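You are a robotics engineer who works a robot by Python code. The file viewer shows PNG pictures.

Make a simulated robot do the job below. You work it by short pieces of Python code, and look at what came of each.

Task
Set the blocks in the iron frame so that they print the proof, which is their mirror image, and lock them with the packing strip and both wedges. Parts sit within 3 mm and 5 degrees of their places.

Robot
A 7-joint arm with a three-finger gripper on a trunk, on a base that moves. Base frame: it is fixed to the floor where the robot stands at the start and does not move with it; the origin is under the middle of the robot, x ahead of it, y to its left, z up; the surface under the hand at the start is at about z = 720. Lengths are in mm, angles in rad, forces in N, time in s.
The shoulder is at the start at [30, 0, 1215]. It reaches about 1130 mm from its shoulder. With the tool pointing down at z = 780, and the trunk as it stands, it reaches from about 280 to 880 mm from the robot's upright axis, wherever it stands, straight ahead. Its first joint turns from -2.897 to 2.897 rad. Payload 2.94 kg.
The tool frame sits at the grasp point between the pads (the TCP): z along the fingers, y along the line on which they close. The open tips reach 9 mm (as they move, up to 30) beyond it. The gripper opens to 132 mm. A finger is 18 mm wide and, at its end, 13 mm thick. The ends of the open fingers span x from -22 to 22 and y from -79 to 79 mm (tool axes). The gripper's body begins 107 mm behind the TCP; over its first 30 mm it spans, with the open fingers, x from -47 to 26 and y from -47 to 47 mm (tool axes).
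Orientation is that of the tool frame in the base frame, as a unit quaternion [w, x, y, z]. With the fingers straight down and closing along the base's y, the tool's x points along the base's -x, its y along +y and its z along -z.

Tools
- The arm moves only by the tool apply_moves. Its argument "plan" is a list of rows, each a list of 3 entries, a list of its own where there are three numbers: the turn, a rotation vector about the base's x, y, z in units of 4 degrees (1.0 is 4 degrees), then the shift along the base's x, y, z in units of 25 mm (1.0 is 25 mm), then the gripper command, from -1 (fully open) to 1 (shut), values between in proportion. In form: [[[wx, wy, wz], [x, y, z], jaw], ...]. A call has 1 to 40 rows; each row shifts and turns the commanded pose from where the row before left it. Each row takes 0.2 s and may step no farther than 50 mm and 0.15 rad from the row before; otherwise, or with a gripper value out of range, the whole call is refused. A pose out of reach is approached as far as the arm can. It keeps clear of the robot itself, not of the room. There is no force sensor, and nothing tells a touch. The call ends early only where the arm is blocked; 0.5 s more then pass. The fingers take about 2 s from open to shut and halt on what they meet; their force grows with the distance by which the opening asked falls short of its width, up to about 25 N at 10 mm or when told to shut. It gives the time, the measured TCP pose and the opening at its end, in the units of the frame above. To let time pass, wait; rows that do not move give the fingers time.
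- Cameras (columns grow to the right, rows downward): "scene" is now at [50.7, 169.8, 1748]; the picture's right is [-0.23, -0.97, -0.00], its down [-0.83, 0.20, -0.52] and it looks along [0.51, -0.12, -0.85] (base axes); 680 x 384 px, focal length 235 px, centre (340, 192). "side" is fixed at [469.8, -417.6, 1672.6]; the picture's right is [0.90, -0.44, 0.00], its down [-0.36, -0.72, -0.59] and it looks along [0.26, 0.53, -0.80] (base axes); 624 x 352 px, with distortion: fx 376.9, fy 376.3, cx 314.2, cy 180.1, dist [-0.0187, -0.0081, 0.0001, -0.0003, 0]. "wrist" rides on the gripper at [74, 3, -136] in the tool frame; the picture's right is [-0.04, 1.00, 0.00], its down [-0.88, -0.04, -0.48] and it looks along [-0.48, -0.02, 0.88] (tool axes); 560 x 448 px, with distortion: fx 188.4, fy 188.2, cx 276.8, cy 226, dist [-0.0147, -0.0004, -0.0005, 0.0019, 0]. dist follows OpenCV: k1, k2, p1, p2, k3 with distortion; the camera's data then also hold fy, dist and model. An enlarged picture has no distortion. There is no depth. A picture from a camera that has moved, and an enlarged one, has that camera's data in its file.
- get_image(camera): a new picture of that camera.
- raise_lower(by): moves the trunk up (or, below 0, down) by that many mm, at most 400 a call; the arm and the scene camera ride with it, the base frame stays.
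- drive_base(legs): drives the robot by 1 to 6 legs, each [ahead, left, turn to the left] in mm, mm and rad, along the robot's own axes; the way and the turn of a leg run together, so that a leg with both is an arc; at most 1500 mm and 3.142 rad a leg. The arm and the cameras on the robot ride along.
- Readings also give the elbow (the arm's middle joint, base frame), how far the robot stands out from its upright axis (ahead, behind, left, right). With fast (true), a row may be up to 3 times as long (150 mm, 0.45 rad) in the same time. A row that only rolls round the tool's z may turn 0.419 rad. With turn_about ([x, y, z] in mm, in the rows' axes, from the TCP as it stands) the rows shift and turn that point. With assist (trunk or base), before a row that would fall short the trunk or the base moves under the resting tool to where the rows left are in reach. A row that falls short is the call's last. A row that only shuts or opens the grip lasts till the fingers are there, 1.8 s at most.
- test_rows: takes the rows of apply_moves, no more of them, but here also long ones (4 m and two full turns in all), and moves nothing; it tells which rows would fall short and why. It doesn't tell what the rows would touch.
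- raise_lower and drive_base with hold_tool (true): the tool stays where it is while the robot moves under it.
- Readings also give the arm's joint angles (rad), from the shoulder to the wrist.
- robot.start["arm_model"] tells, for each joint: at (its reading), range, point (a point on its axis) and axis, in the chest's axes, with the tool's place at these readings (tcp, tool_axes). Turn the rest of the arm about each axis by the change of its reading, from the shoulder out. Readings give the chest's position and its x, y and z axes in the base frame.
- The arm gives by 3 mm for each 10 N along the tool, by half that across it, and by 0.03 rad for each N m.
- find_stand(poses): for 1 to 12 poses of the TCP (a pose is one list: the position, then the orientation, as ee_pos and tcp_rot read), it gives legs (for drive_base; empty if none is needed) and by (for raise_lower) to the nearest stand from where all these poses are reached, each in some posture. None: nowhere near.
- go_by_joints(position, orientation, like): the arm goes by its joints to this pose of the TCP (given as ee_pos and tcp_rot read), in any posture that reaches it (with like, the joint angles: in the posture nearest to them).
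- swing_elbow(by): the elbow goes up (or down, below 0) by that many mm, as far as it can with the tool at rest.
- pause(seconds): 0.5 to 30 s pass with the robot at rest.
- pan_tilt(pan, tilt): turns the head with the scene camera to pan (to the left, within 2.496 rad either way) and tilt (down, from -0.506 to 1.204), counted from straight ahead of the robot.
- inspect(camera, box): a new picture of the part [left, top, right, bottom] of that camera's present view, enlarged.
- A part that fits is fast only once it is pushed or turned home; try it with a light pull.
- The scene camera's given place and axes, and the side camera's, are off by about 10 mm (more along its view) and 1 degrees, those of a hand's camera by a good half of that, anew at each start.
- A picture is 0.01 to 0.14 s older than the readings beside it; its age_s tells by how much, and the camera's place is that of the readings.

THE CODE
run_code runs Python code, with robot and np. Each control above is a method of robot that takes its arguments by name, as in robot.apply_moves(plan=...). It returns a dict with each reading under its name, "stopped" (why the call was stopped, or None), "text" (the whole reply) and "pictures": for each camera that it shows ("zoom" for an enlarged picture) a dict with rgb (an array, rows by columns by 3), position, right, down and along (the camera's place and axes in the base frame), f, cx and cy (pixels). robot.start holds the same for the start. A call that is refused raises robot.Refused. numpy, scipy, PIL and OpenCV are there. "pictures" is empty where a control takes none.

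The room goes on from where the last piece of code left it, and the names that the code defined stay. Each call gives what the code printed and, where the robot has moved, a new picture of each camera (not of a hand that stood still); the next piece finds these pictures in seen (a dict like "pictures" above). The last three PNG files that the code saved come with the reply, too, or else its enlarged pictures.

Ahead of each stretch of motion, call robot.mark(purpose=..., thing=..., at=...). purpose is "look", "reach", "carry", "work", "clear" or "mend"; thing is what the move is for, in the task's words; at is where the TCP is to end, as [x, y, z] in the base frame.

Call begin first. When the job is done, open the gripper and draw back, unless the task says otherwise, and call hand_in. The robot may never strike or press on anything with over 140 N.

Request:
begin()

```text
The code runs in /workdir/runs/start0.
time: 0.0
ee_pos: [433.8, -311.1, 989.2]
tcp_rot: [-0.002, 0.0, 1.0, 0.0]
opening: 132.0
joint angles: [0.66, 0.206, 0.545, 1.759, 0.002, 0.628, -0.661]
elbow: [212.6, -140.4, 1569.8]
trunk travel left (down, up): [-279.0, 261.0]
robot x, y, heading: [1.2, -0.1, 0.002]
stands out: [501.0, 270.0, 271.0, 400.0]
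chest position: [4.9, -1.2, 1214.8]
chest axes: [[1.0, 0.0, -0.0036], [0.0, 1.0, 0.0014], [0.0036, -0.0014, 1.0]]
head pan, tilt: [-0.236, 1.018]
at 0 s; pictures: scene, wrist, side
```

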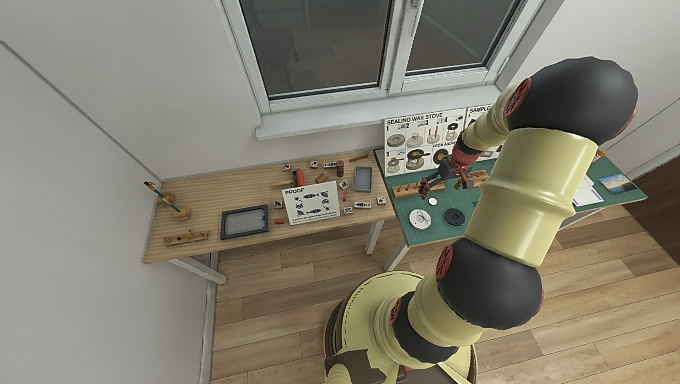

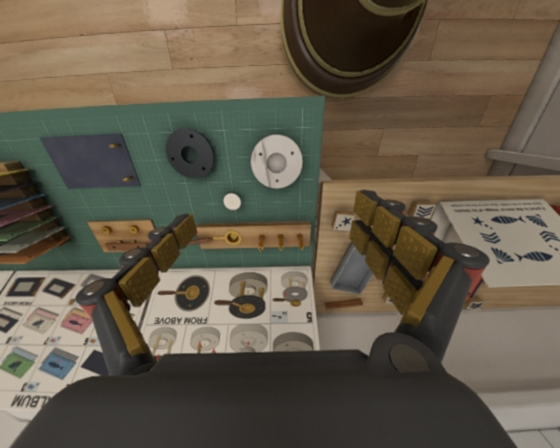

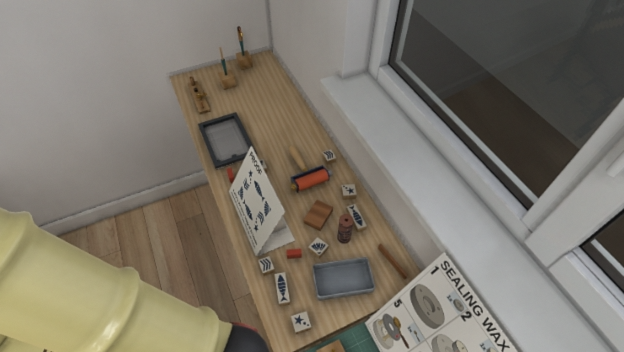

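```python
import numpy as np, cv2
from PIL import Image
print(robot.start.keys())
print(robot.start['arm_model'])
def save(p,name):
    Image.fromarray(p['rgb']).save(name)
r=robot.inspect(camera='scene',box=[205,150,395,250])
z=r['pictures']['zoom'];print({k:v for k,v in z.items() if k!='rgb'}, z['rgb'].shape); save(z,'a.png')
r=robot.inspect(camera='scene',box=[275,175,350,230])
z=r['pictures']['zoom'];print({k:v for k,v in z.items() if k!='rgb'}, z['rgb'].shape); save(z,'b.png')
r=robot.inspect(camera='side',box=[180,100,430,345])
z=r['pictures']['zoom'];print({k:v for k,v in z.items() if k!='rgb'}, z['rgb'].shape); save(z,'c.png')
```

```text
dict_keys(['stopped', 'text', 'time', 'ee_pos', 'tcp_rot', 'opening', 'joint angles', 'elbow', 'trunk travel left (down, up)', 'robot x, y, heading', 'stands out', 'chest position', 'chest axes', 'head pan, tilt', 'pictures', 'arm_model'])
{'at': [0.65939, 0.2056, 0.54507, 1.75982, 0.00192, 0.62867, -0.66078], 'range': [[-2.86234, 2.86234], [-1.46608, 2.05949], [-0.45379, 1.65806], [0.03491, 2.56563], [-2.86234, 2.86234], [-2.00713, 2.00713], [-3.00197, 3.00197]], 'point': [[26.3, 1.5, -176.8], [25.7, 1.7, 1.2], [61.0, -25.9, 220.2], [205.0, -137.8, 356.1], [293.5, -206.2, 274.3], [425.2, -308.0, 48.3], [425.6, -308.1, -21.7]], 'axis': [[0.0036, -0.0014, -1.0], [0.6126, 0.7904, 0.0011], [0.6126, 0.7904, 0.0011], [0.6126, 0.7904, 0.0011], [0.4693, -0.3626, -0.8052], [0.6138, 0.7895, 0.0022], [0.0061, -0.002, -1.0]], 'slides': [False, False, False, False, False, False, False], 'tcp': [426.8, -308.5, -219.7], 'tool_axes': [[-1.0, 0.0001, -0.0061], [0.0001, 1.0, -0.002], [0.0061, -0.002, -1.0]]}
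{'position': array([  50.7,  169.8, 1748. ]), 'right': array([-2.328e-01, -9.725e-01, -5.000e-04]), 'down': array([-0.829 ,  0.1987, -0.5228]), 'along': array([ 0.5085, -0.1213, -0.8525]), 'f': 841.6, 'cx': 483.2, 'cy': 163.4, 'age_s': 0.071} (384, 680, 3)
{'position': array([  50.7,  169.8, 1748. ]), 'right': array([-2.328e-01, -9.725e-01, -5.000e-04]), 'down': array([-0.829 ,  0.1987, -0.5228]), 'along': array([ 0.5085, -0.1213, -0.8525]), 'f': 1641.7, 'cx': 532.0, 'cy': 118.7, 'age_s': 0.071} (384, 680, 3)
{'position': array([ 469.8, -417.6, 1672.6]), 'right': array([ 0.8972, -0.4417,  0.    ]), 'down': array([-0.3555, -0.7221, -0.5934]), 'along': array([ 0.2621,  0.5324, -0.8049]), 'f': 534.9, 'cx': 325.0, 'cy': 114.1, 'age_s': 0.098} (350, 624, 3)
at 0 s; pictures: a.png, b.png, c.png
```

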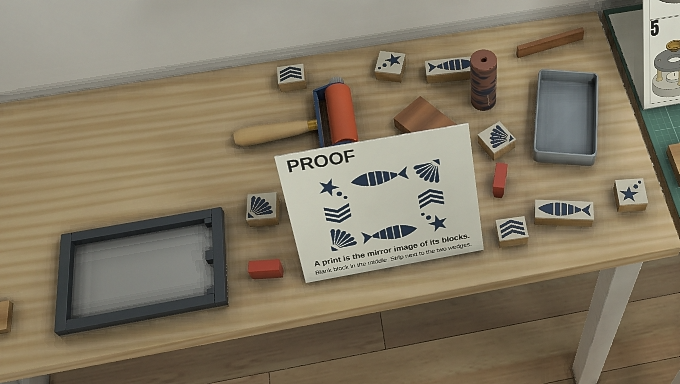

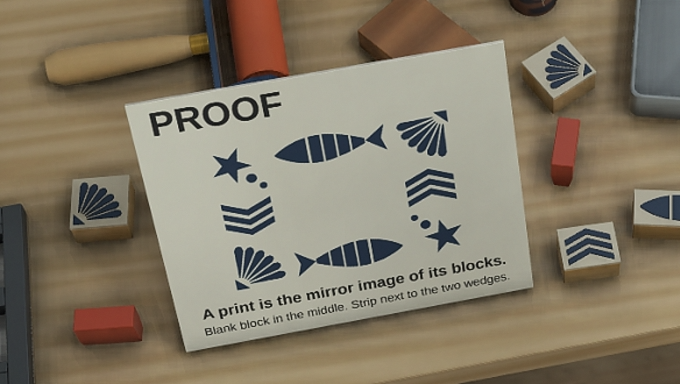

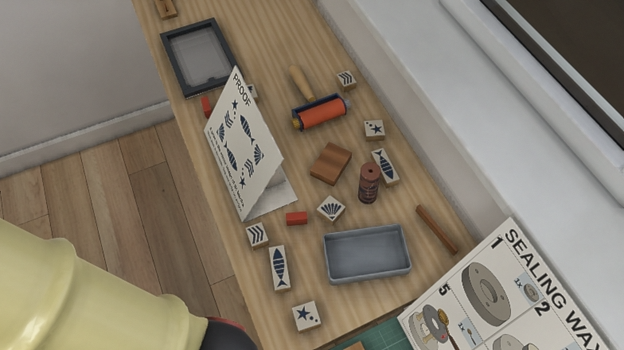

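```python
Z={}
def zoom(cam,box,name,up=2):
    r=robot.inspect(camera=cam,box=box)
    z=r['pictures']['zoom']; Z[name]=z
    im=Image.fromarray(z['rgb'])
    if up!=1: im=im.resize((im.width*up,im.height*up),Image.LANCZOS)
    im.save(name+'.png')
    print(name,z['rgb'].shape,z['f'],z['cx'],z['cy'])
    return z
zoom('scene',[210,195,300,246],'s_frame')
zoom('scene',[270,152,360,203],'s_back')
zoom('scene',[315,178,400,226],'s_right')
```

```text
s_frame (384, 680, 3) 1770.5 980.0 -22.6
s_back (384, 680, 3) 1770.5 528.2 301.2
s_right (384, 680, 3) 1881.1 200.0 112.0
at 0 s; pictures: s_frame.png, s_back.png, s_right.png
```

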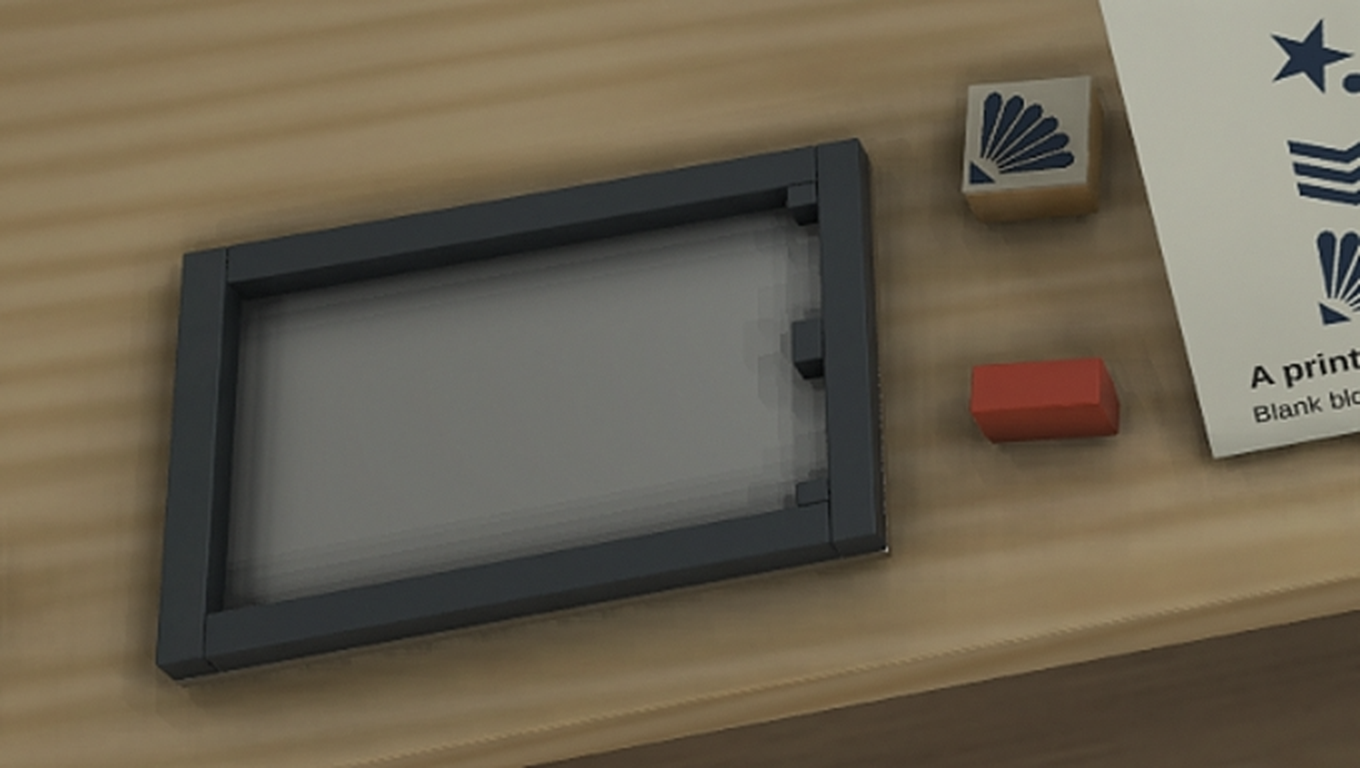

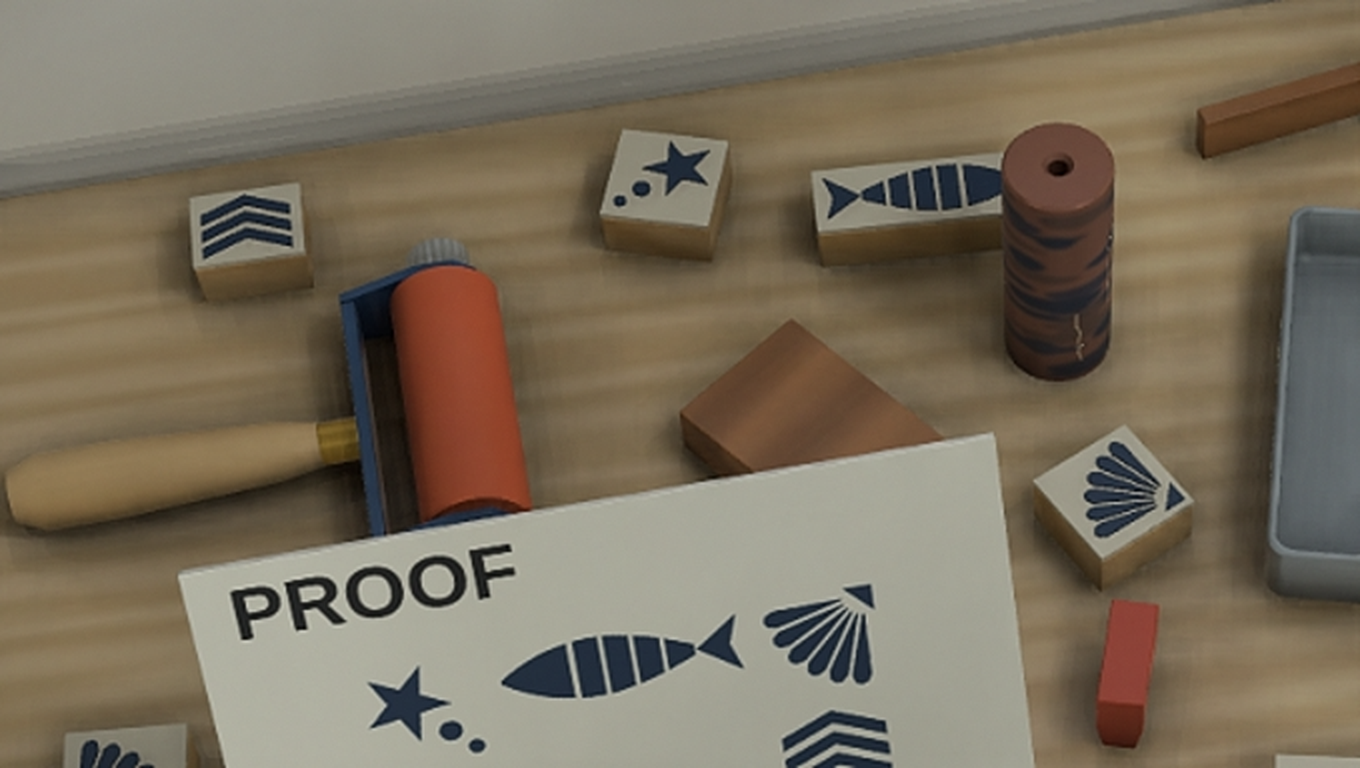

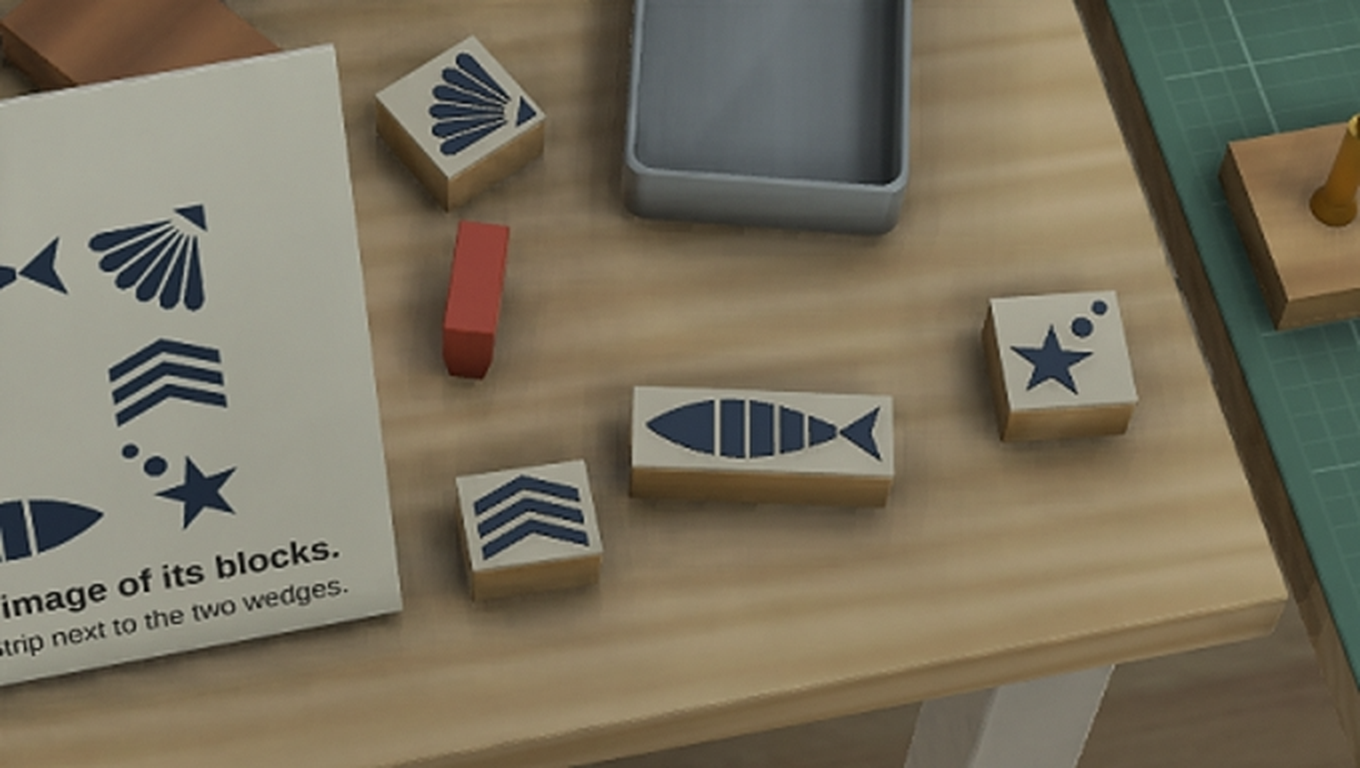

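```python
zoom('side',[180,108,290,170],'d_frame')
zoom('side',[280,190,390,252],'d_mid')
zoom('side',[245,238,355,300],'d_front')
```

```text
d_frame (350, 624, 3) 2119.2 758.5 407.2
d_mid (350, 624, 3) 2122.1 194.4 -55.8
d_front (350, 624, 3) 2116.3 392.0 -326.1
at 0 s; pictures: d_frame.png, d_mid.png, d_front.png
```

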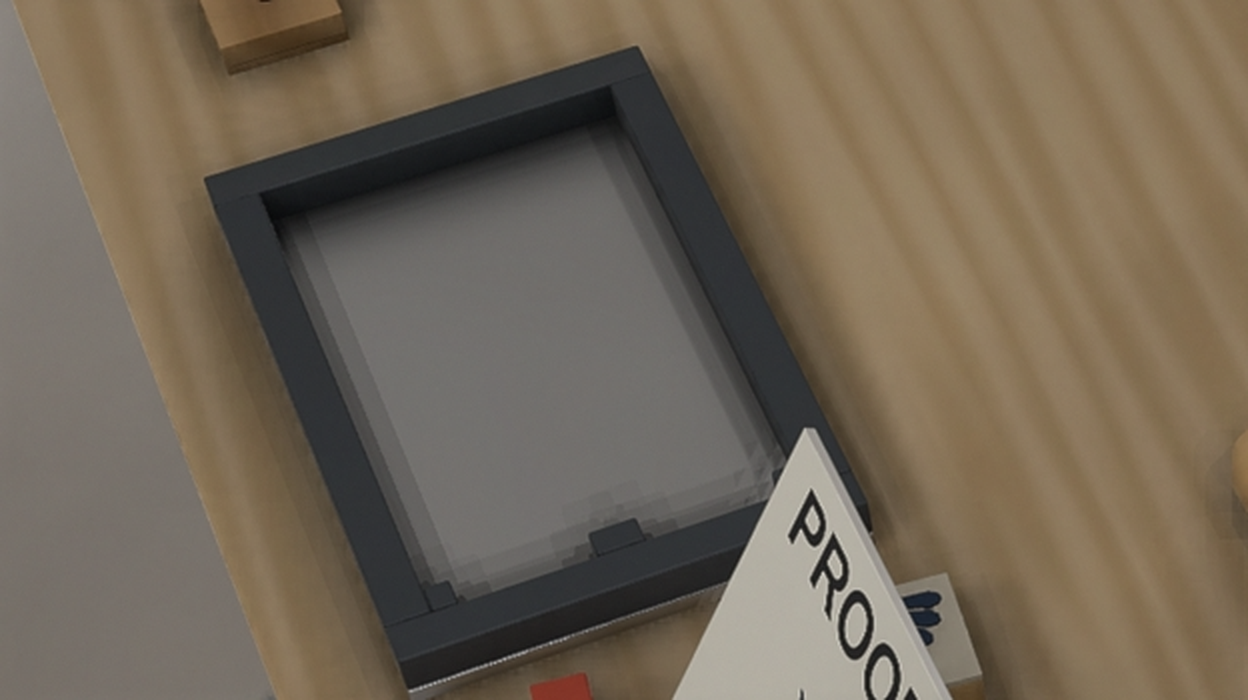

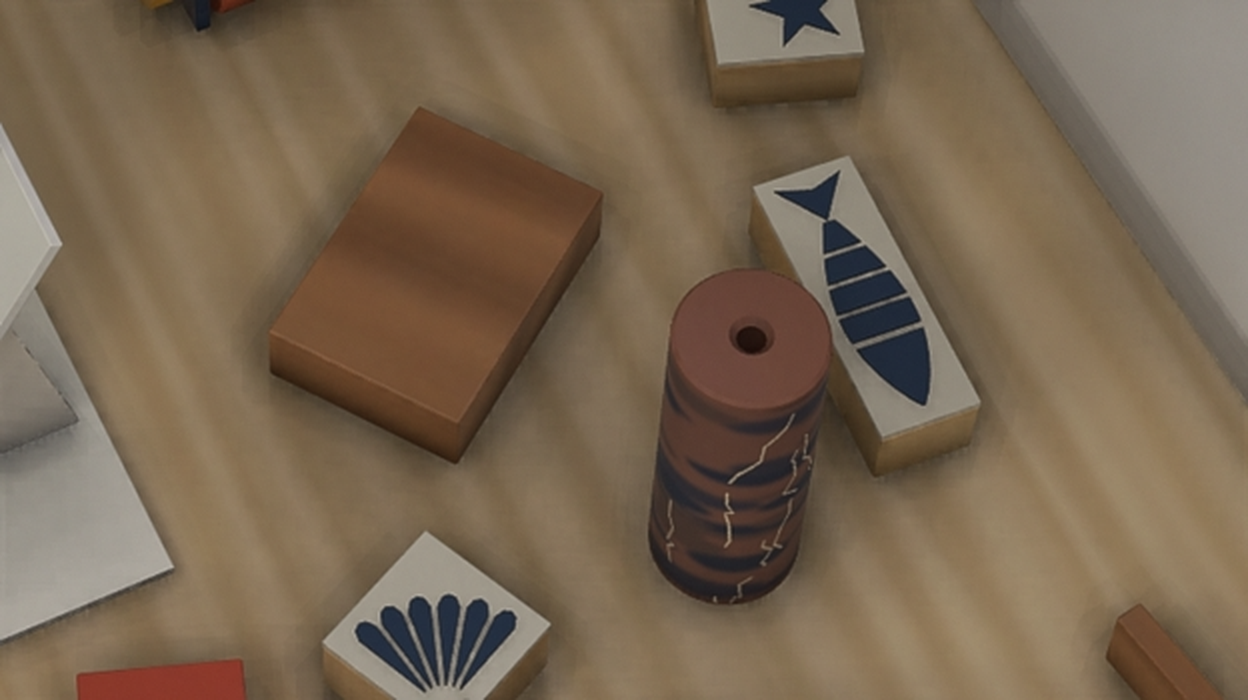

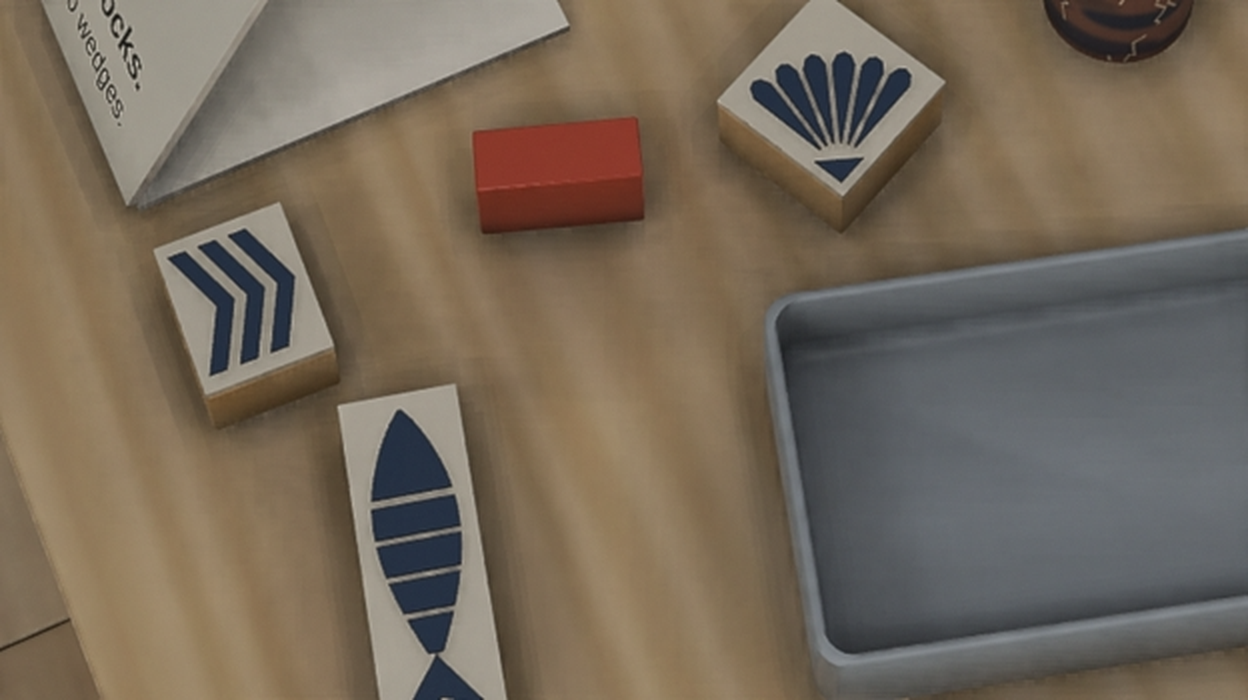

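```python
zoom('side',[270,140,380,202],'d_back')
zoom('side',[330,230,440,292],'d_strip')
zoom('side',[250,280,360,342],'d_near')
```

```text
d_back (350, 624, 3) 2125.0 251.1 226.5
d_strip (350, 624, 3) 2110.6 -86.1 -280.2
d_near (350, 624, 3) 2107.8 363.5 -560.4
at 0 s; pictures: d_back.png, d_strip.png, d_near.png
```

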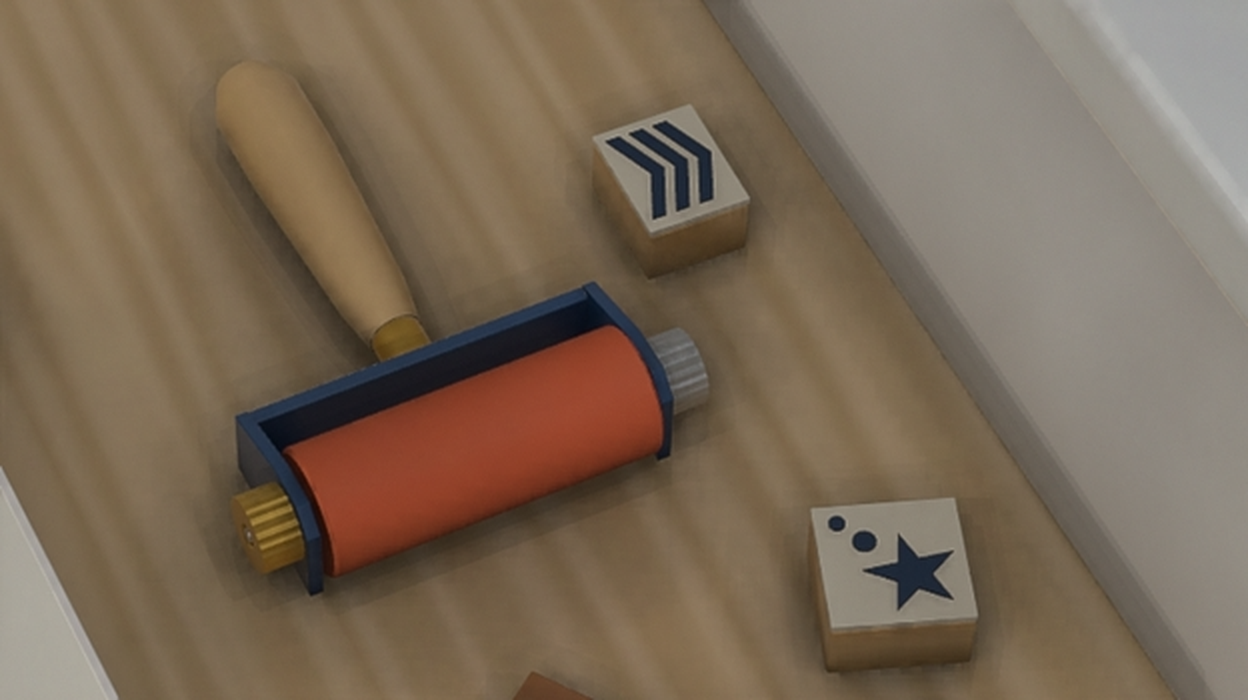

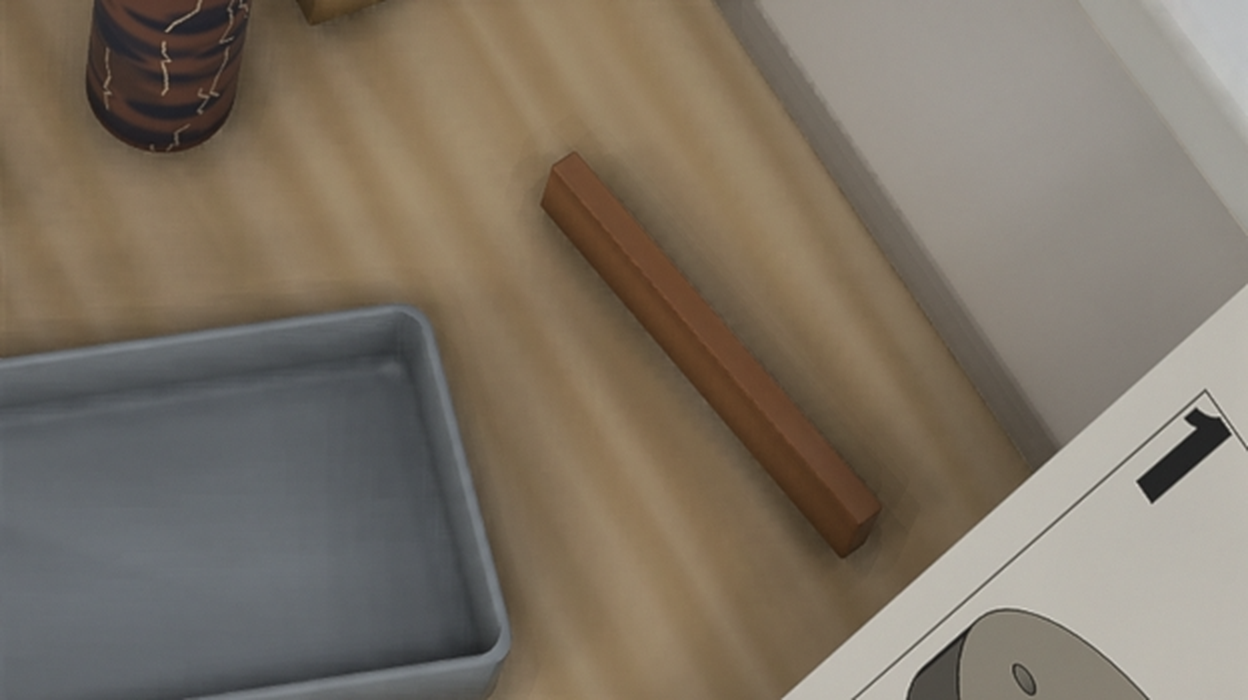

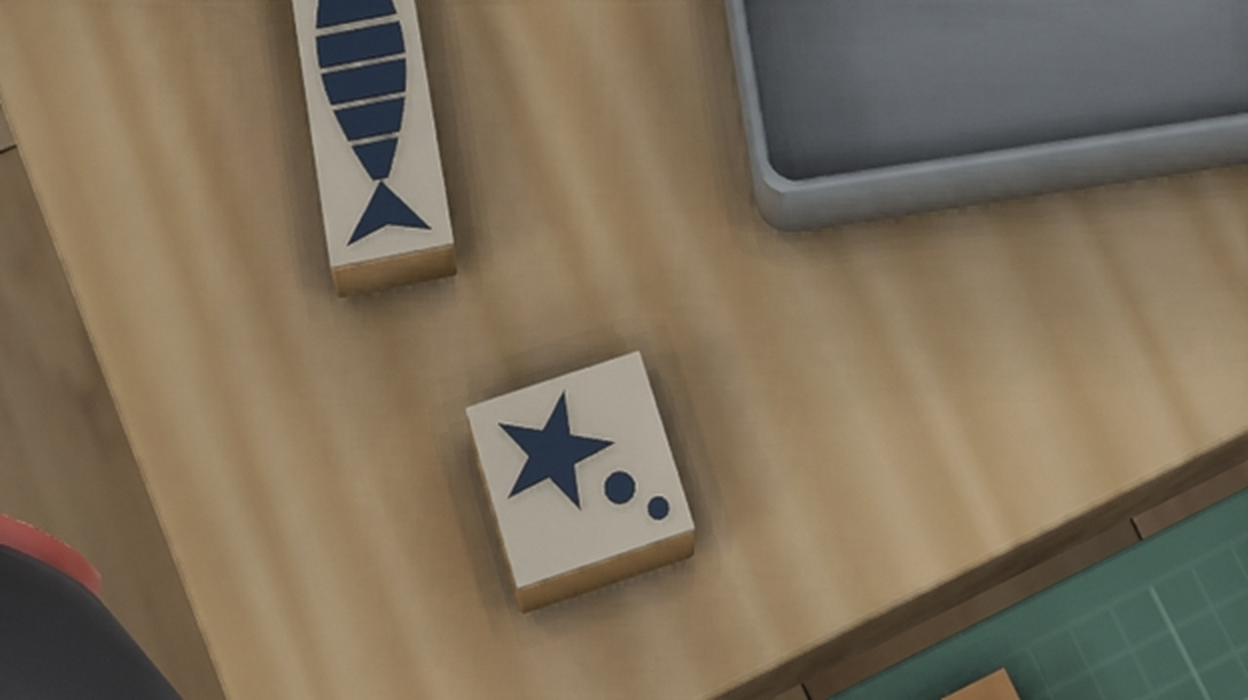

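```python
def ray(z,u,v):
    d=np.array(z['along'])+np.array(z['right'])*(u-z['cx'])/z['f']+np.array(z['down'])*(v-z['cy'])/z['f']
    return np.array(z['position'],float), d/np.linalg.norm(d)
def tri(obs):
    A=np.zeros((3,3));b=np.zeros(3);R=[]
    for n,u,v in obs:
        o,d=ray(Z[n],u/2,v/2);M=np.eye(3)-np.outer(d,d);A+=M;b+=M@o;R.append((o,M))
    p=np.linalg.solve(A,b)
    return p,[np.linalg.norm(M@(p-o)) for o,M in R]
def onz(z,u,v,h):
    o,d=ray(z,u,v);return o+d*(h-o[2])/d[2]
PTS={
'fr_NL':[('s_frame',157,663),('d_frame',205,179)],
'fr_FL':[('s_frame',184,254),('d_frame',638,46)],
'fr_NR':[('s_frame',878,537),('d_frame',400,663)],
'in_NL':[('s_frame',207,613),('d_frame',259,194)],
'in_FL':[('s_frame',227,284),('d_frame',611,86)],
'in_NR':[('s_frame',829,503),('d_frame',431,612)],
'chB_1':[('s_back',189,198),('d_back',692,105)],
'chB_2':[('s_back',300,183),('d_back',750,198)],
'chB_3':[('s_back',308,250),('d_back',650,234)],
'chB_4':[('s_back',194,266),('d_back',593,138)],
'stB_1':[('s_back',623,129),('d_back',955,498)],
'stB_2':[('s_back',729,140),('d_back',978,616)],
'stB_3':[('s_back',711,225),('d_back',831,628)],
'stB_4':[('s_back',600,213),('d_back',810,508)],
'fiB_1':[('s_back',811,171),('d_mid',849,156)],
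'fiB_4':[('s_back',818,233),('d_mid',753,187)],
'bl_1':[('s_back',792,319),('d_mid',603,193)],
'bl_2':[('s_back',680,413),('d_mid',419,107)],
'shR_1':[('s_right',473,36),('d_mid',426,531)],
'shR_2':[('s_right',545,115),('d_front',945,81)],
'shR_3':[('s_right',449,177),('d_front',843,194)],
'shR_4':[('s_right',376,97),('d_front',718,102)],
'chF_1':[('s_right',456,478),('d_front',279,203)],
'chF_2':[('s_right',584,460),('d_front',334,347)],
'chF_3':[('s_right',603,551),('d_front',206,396)],
'chF_4':[('s_right',473,570),('d_front',154,250)],
'fiF_1':[('s_right',634,386),('d_front',455,384)],
'fiF_2':[('s_right',893,396),('d_near',453,244)],
'fiF_3':[('s_right',894,475),('d_near',332,266)],
'fiF_4':[('s_right',631,464),('d_front',338,405)],
'stF_1':[('s_right',989,298),('d_near',639,351)],
'stF_2':[('s_right',1115,291),('d_near',694,528)],
'stF_3':[('s_right',1138,399),('d_near',518,588)],
'stF_4':[('s_right',1009,408),('d_near',466,409)],
'wR_1':[('s_right',459,222),('d_front',637,118)],
'wR_2':[('s_right',510,225),('d_front',642,175)],
'wR_3':[('s_right',495,332),('d_front',477,189)],
'wR_4':[('s_right',444,328),('d_front',473,131)],
'str_1':[('s_back',1198,109),('d_strip',575,151)],
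'str_4':[('s_back',1204,123),('d_strip',552,166)],
'str_4b':[('s_back',1205,158),('d_strip',541,204)],
'stF_3b':[('s_right',1128,432),('d_near',523,612)],
'chF_3b':[('s_right',598,582),('d_front',217,428)],
'shR_3b':[('s_right',448,210),('d_front',842,232)],
'roll':[('s_back',1059,163),('d_mid',752,336)],
'cardTL':[('s_back',179,574),('d_frame',806,429)],
'cardTR':[('s_back',993,434),('d_mid',56,243)],
'cardBR':[('s_right',401,608),('d_front',129,205)],
}
for k,o in PTS.items():
    p,e=tri(o);print(k,p.round(1),np.round(e,1))
```

```text
fr_NL [524.8 596.5 747.1] [8.7 8.7]
fr_FL [662.3 592.2 747.5] [7.7 7.7]
fr_NR [520.2 389.7 741.3] [6.4 6.4]
in_NL [537.7 582.7 747. ] [8.4 8.4]
in_FL [648.8 579.2 747. ] [7.6 7.6]
in_NR [533.8 402.9 742.6] [6.7 6.7]
chB_1 [879.8 286.7 746.2] [4.5 4.5]
chB_2 [877.6 247.6 746.7] [3.9 3.9]
chB_3 [846.1 248.3 747.3] [4.3 4.3]
chB_4 [848.5 288.  746.7] [4.7 4.7]
stB_1 [877.8 131.5 744.4] [3.2 3.2]
stB_2 [863.9  95.2 744.5] [3.1 3.1]
stB_3 [826.9 108.6 745.3] [3.1 3.1]
stB_4 [841.2 145.8 744.9] [3.5 3.5]
fiB_1 [844.5  69.1 743. ] [3. 3.]
fiB_4 [817.6  72.1 741.9] [2.8 2.8]
bl_1 [782.3  88.2 741.7] [3.3 3.3]
bl_2 [751.7 133.3 741.9] [3.6 3.6]
shR_1 [682.9  -4.2 790.1] [0. 0.]
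shR_2 [699.1 -23.6 735.3] [14.6 14.6]
shR_3 [693.   -4.7 684.3] [6.3 6.3]
shR_4 [674.1  13.9 748.7] [20.6 20.6]
chF_1 [557.2  28.7 738.9] [4.2 4.2]
chF_2 [554.9 -10.5 737.9] [3.9 3.9]
chF_3 [523.8  -8.3 737.7] [4.2 4.2]
chF_4 [526.2  31.  738.3] [4.3 4.3]
fiF_1 [576.3 -31.8 738.2] [3.5 3.5]
fiF_2 [ 555.7 -108.3  736.5] [3.2 3.2]
fiF_3 [ 529.7 -100.6  736. ] [3.3 3.3]
fiF_4 [550.3 -24.1 737.8] [3.9 3.9]
stF_1 [ 582.6 -147.8  735.9] [2.9 2.9]
stF_2 [ 576.7 -187.   735. ] [2.4 2.4]
stF_3 [ 538.1 -181.3  735.3] [2.9 2.9]
stF_4 [ 543.8 -142.   735.4] [3.4 3.4]
wR_1 [641.5   7.5 745.7] [3.5 3.5]
wR_2 [635.9  -7.4 747.4] [3.3 3.3]
wR_3 [599.3   6.6 747.9] [3.5 3.5]
wR_4 [604.7  21.3 747. ] [3.6 3.6]
str_1 [843.5 -73.7 739.9] [1.8 1.8]
str_4 [836.7 -74.4 739.6] [2. 2.]
str_4b [836.  -75.1 720.3] [1.7 1.7]
stF_3b [ 538.1 -181.4  714.5] [2.5 2.5]
chF_3b [524.2  -7.8 716.4] [4. 4.]
shR_3b [693.1  -4.8 662.7] [6.7 6.7]
roll [768.6  -4.1 819.2] [2.6 2.6]
cardTL [623.6 286.3 891.5] [5.1 5.1]
cardTR [621.4  50.5 887.3] [3.3 3.3]
cardBR [526.3  52.7 722. ] [4.8 4.8]
at 0 s; pictures: none, as the robot has not moved
```

```python
zoom('scene',[405,130,525,215],'s_grip')
zoom('wrist',[310,160,460,320],'w0_a')
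zoom('wrist',[420,170,560,320],'w0_b')
print({k:v for k,v in robot.start['pictures']['wrist'].items() if k!='rgb'})
print({k:v for k,v in Z['w0_a'].items() if k!='rgb'})
```

```text
s_grip (384, 680, 3) 1062.3 -224.7 280.1
w0_a (445, 560, 3) 516.4 -20.0 183.1
w0_b (445, 560, 3) 539.2 -318.0 165.0
{'position': array([ 359.7, -308. , 1125.2]), 'right': array([4.420e-02, 9.991e-01, 5.000e-04]), 'down': array([ 0.8792, -0.0392,  0.475 ]), 'along': array([ 0.4746, -0.0205, -0.88  ]), 'f': 188.4, 'cx': 276.8, 'cy': 226.0, 'fy': 188.2, 'dist': array([-0.0147, -0.0004, -0.0005,  0.0019,  0.    ]), 'model': 'radial', 'age_s': 0.081}
{'position': array([ 359.7, -308. , 1125.2]), 'right': array([4.420e-02, 9.991e-01, 5.000e-04]), 'down': array([ 0.8792, -0.0392,  0.475 ]), 'along': array([ 0.4746, -0.0205, -0.88  ]), 'f': 516.4, 'cx': -20.0, 'cy': 183.1, 'age_s': 0.081}
at 0 s; pictures: s_grip.png, w0_a.png, w0_b.png
```

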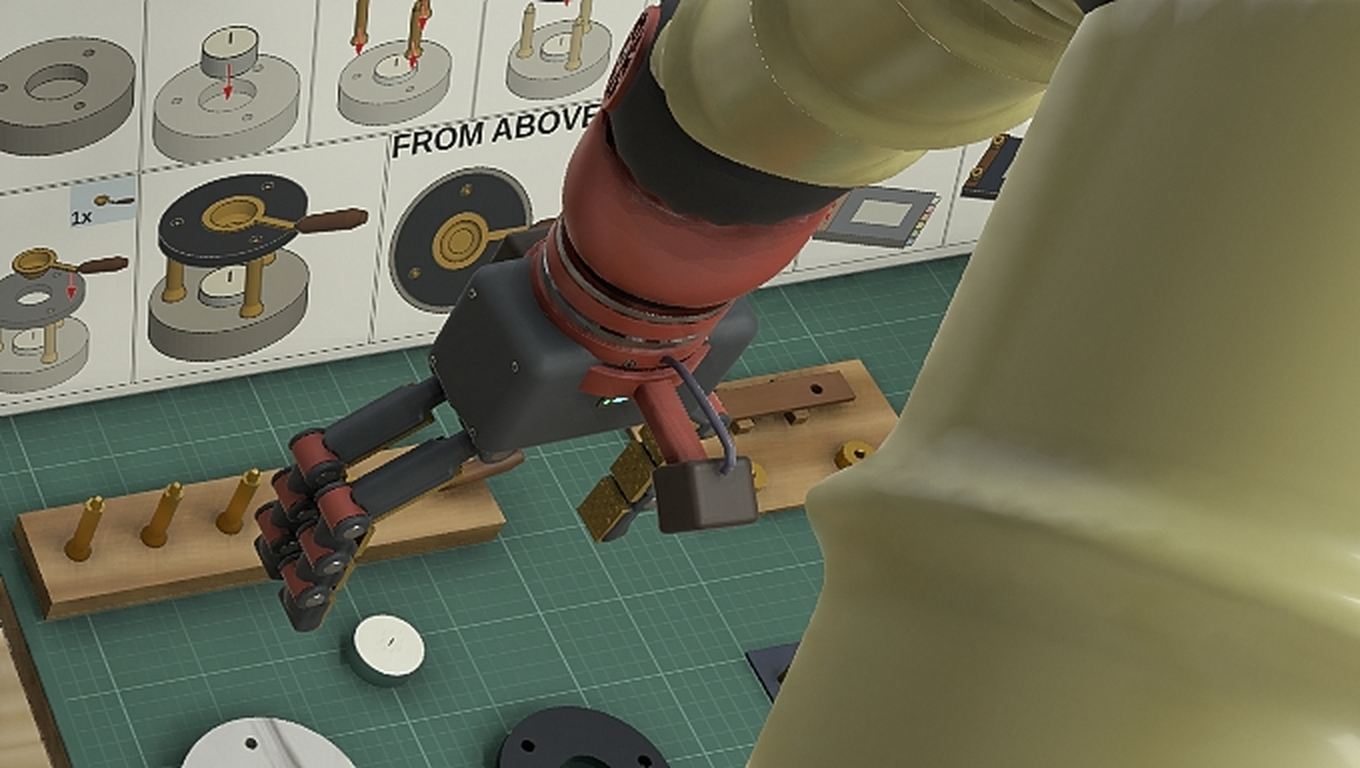

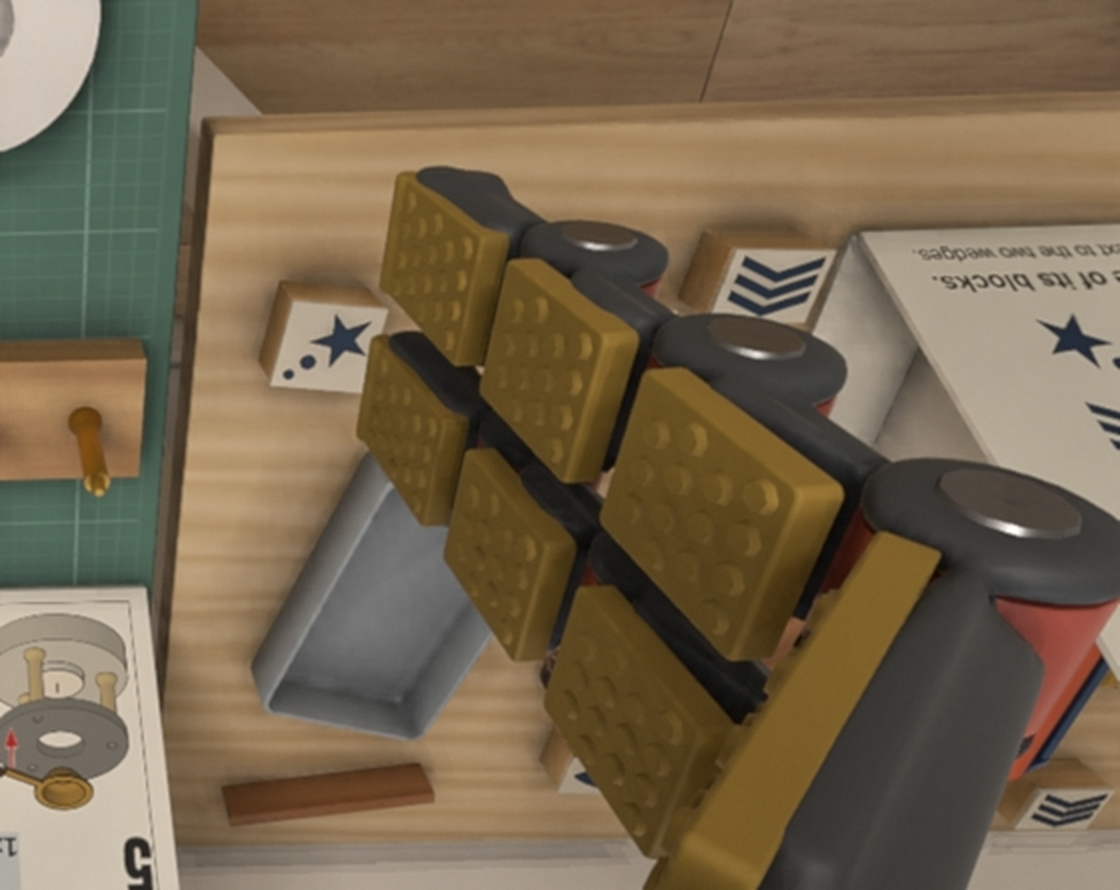

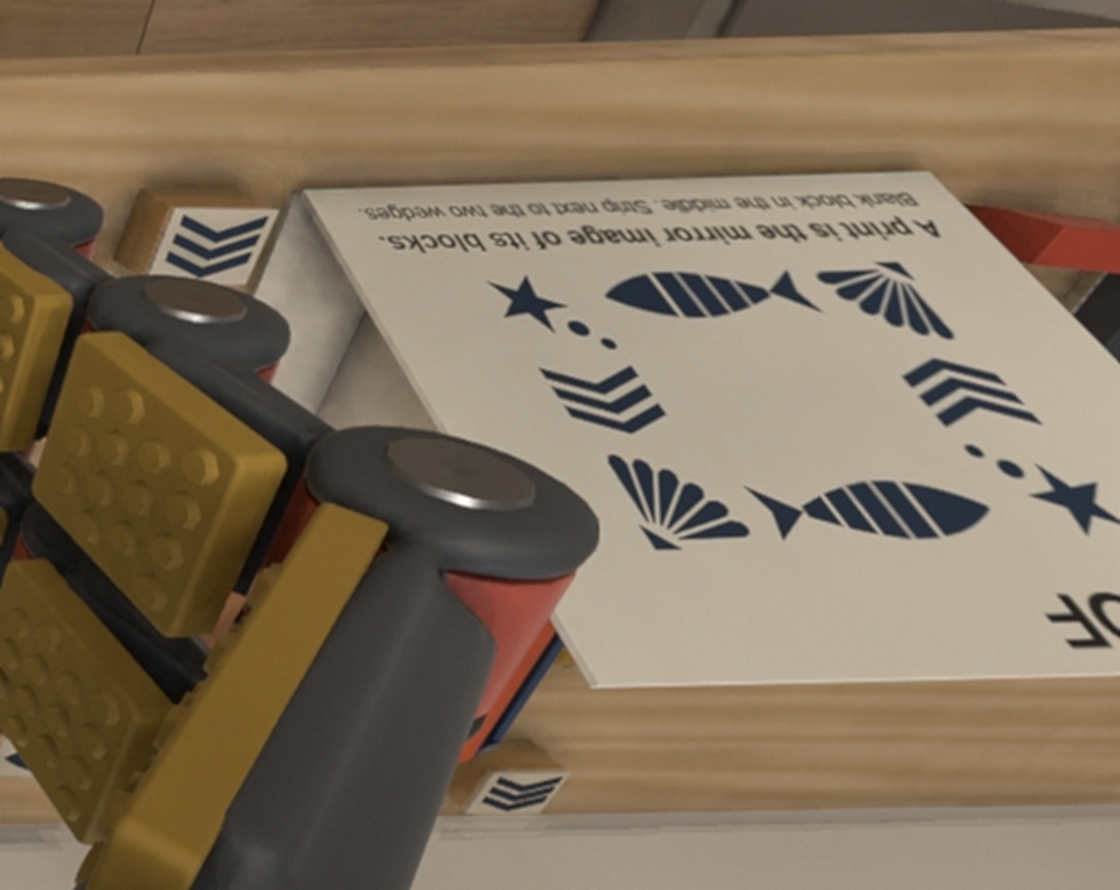

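```python
zoom('scene',[235,90,415,191],'s_sill')
zoom('side',[290,50,470,152],'d_sill')
zoom('scene',[130,160,430,330],'s_tab')
```

```text
s_sill (384, 680, 3) 888.3 396.7 386.6
d_sill (350, 624, 3) 1281.6 86.4 445.9
s_tab (384, 680, 3) 531.1 475.5 72.3
at 0 s; pictures: s_sill.png, d_sill.png, s_tab.png
```

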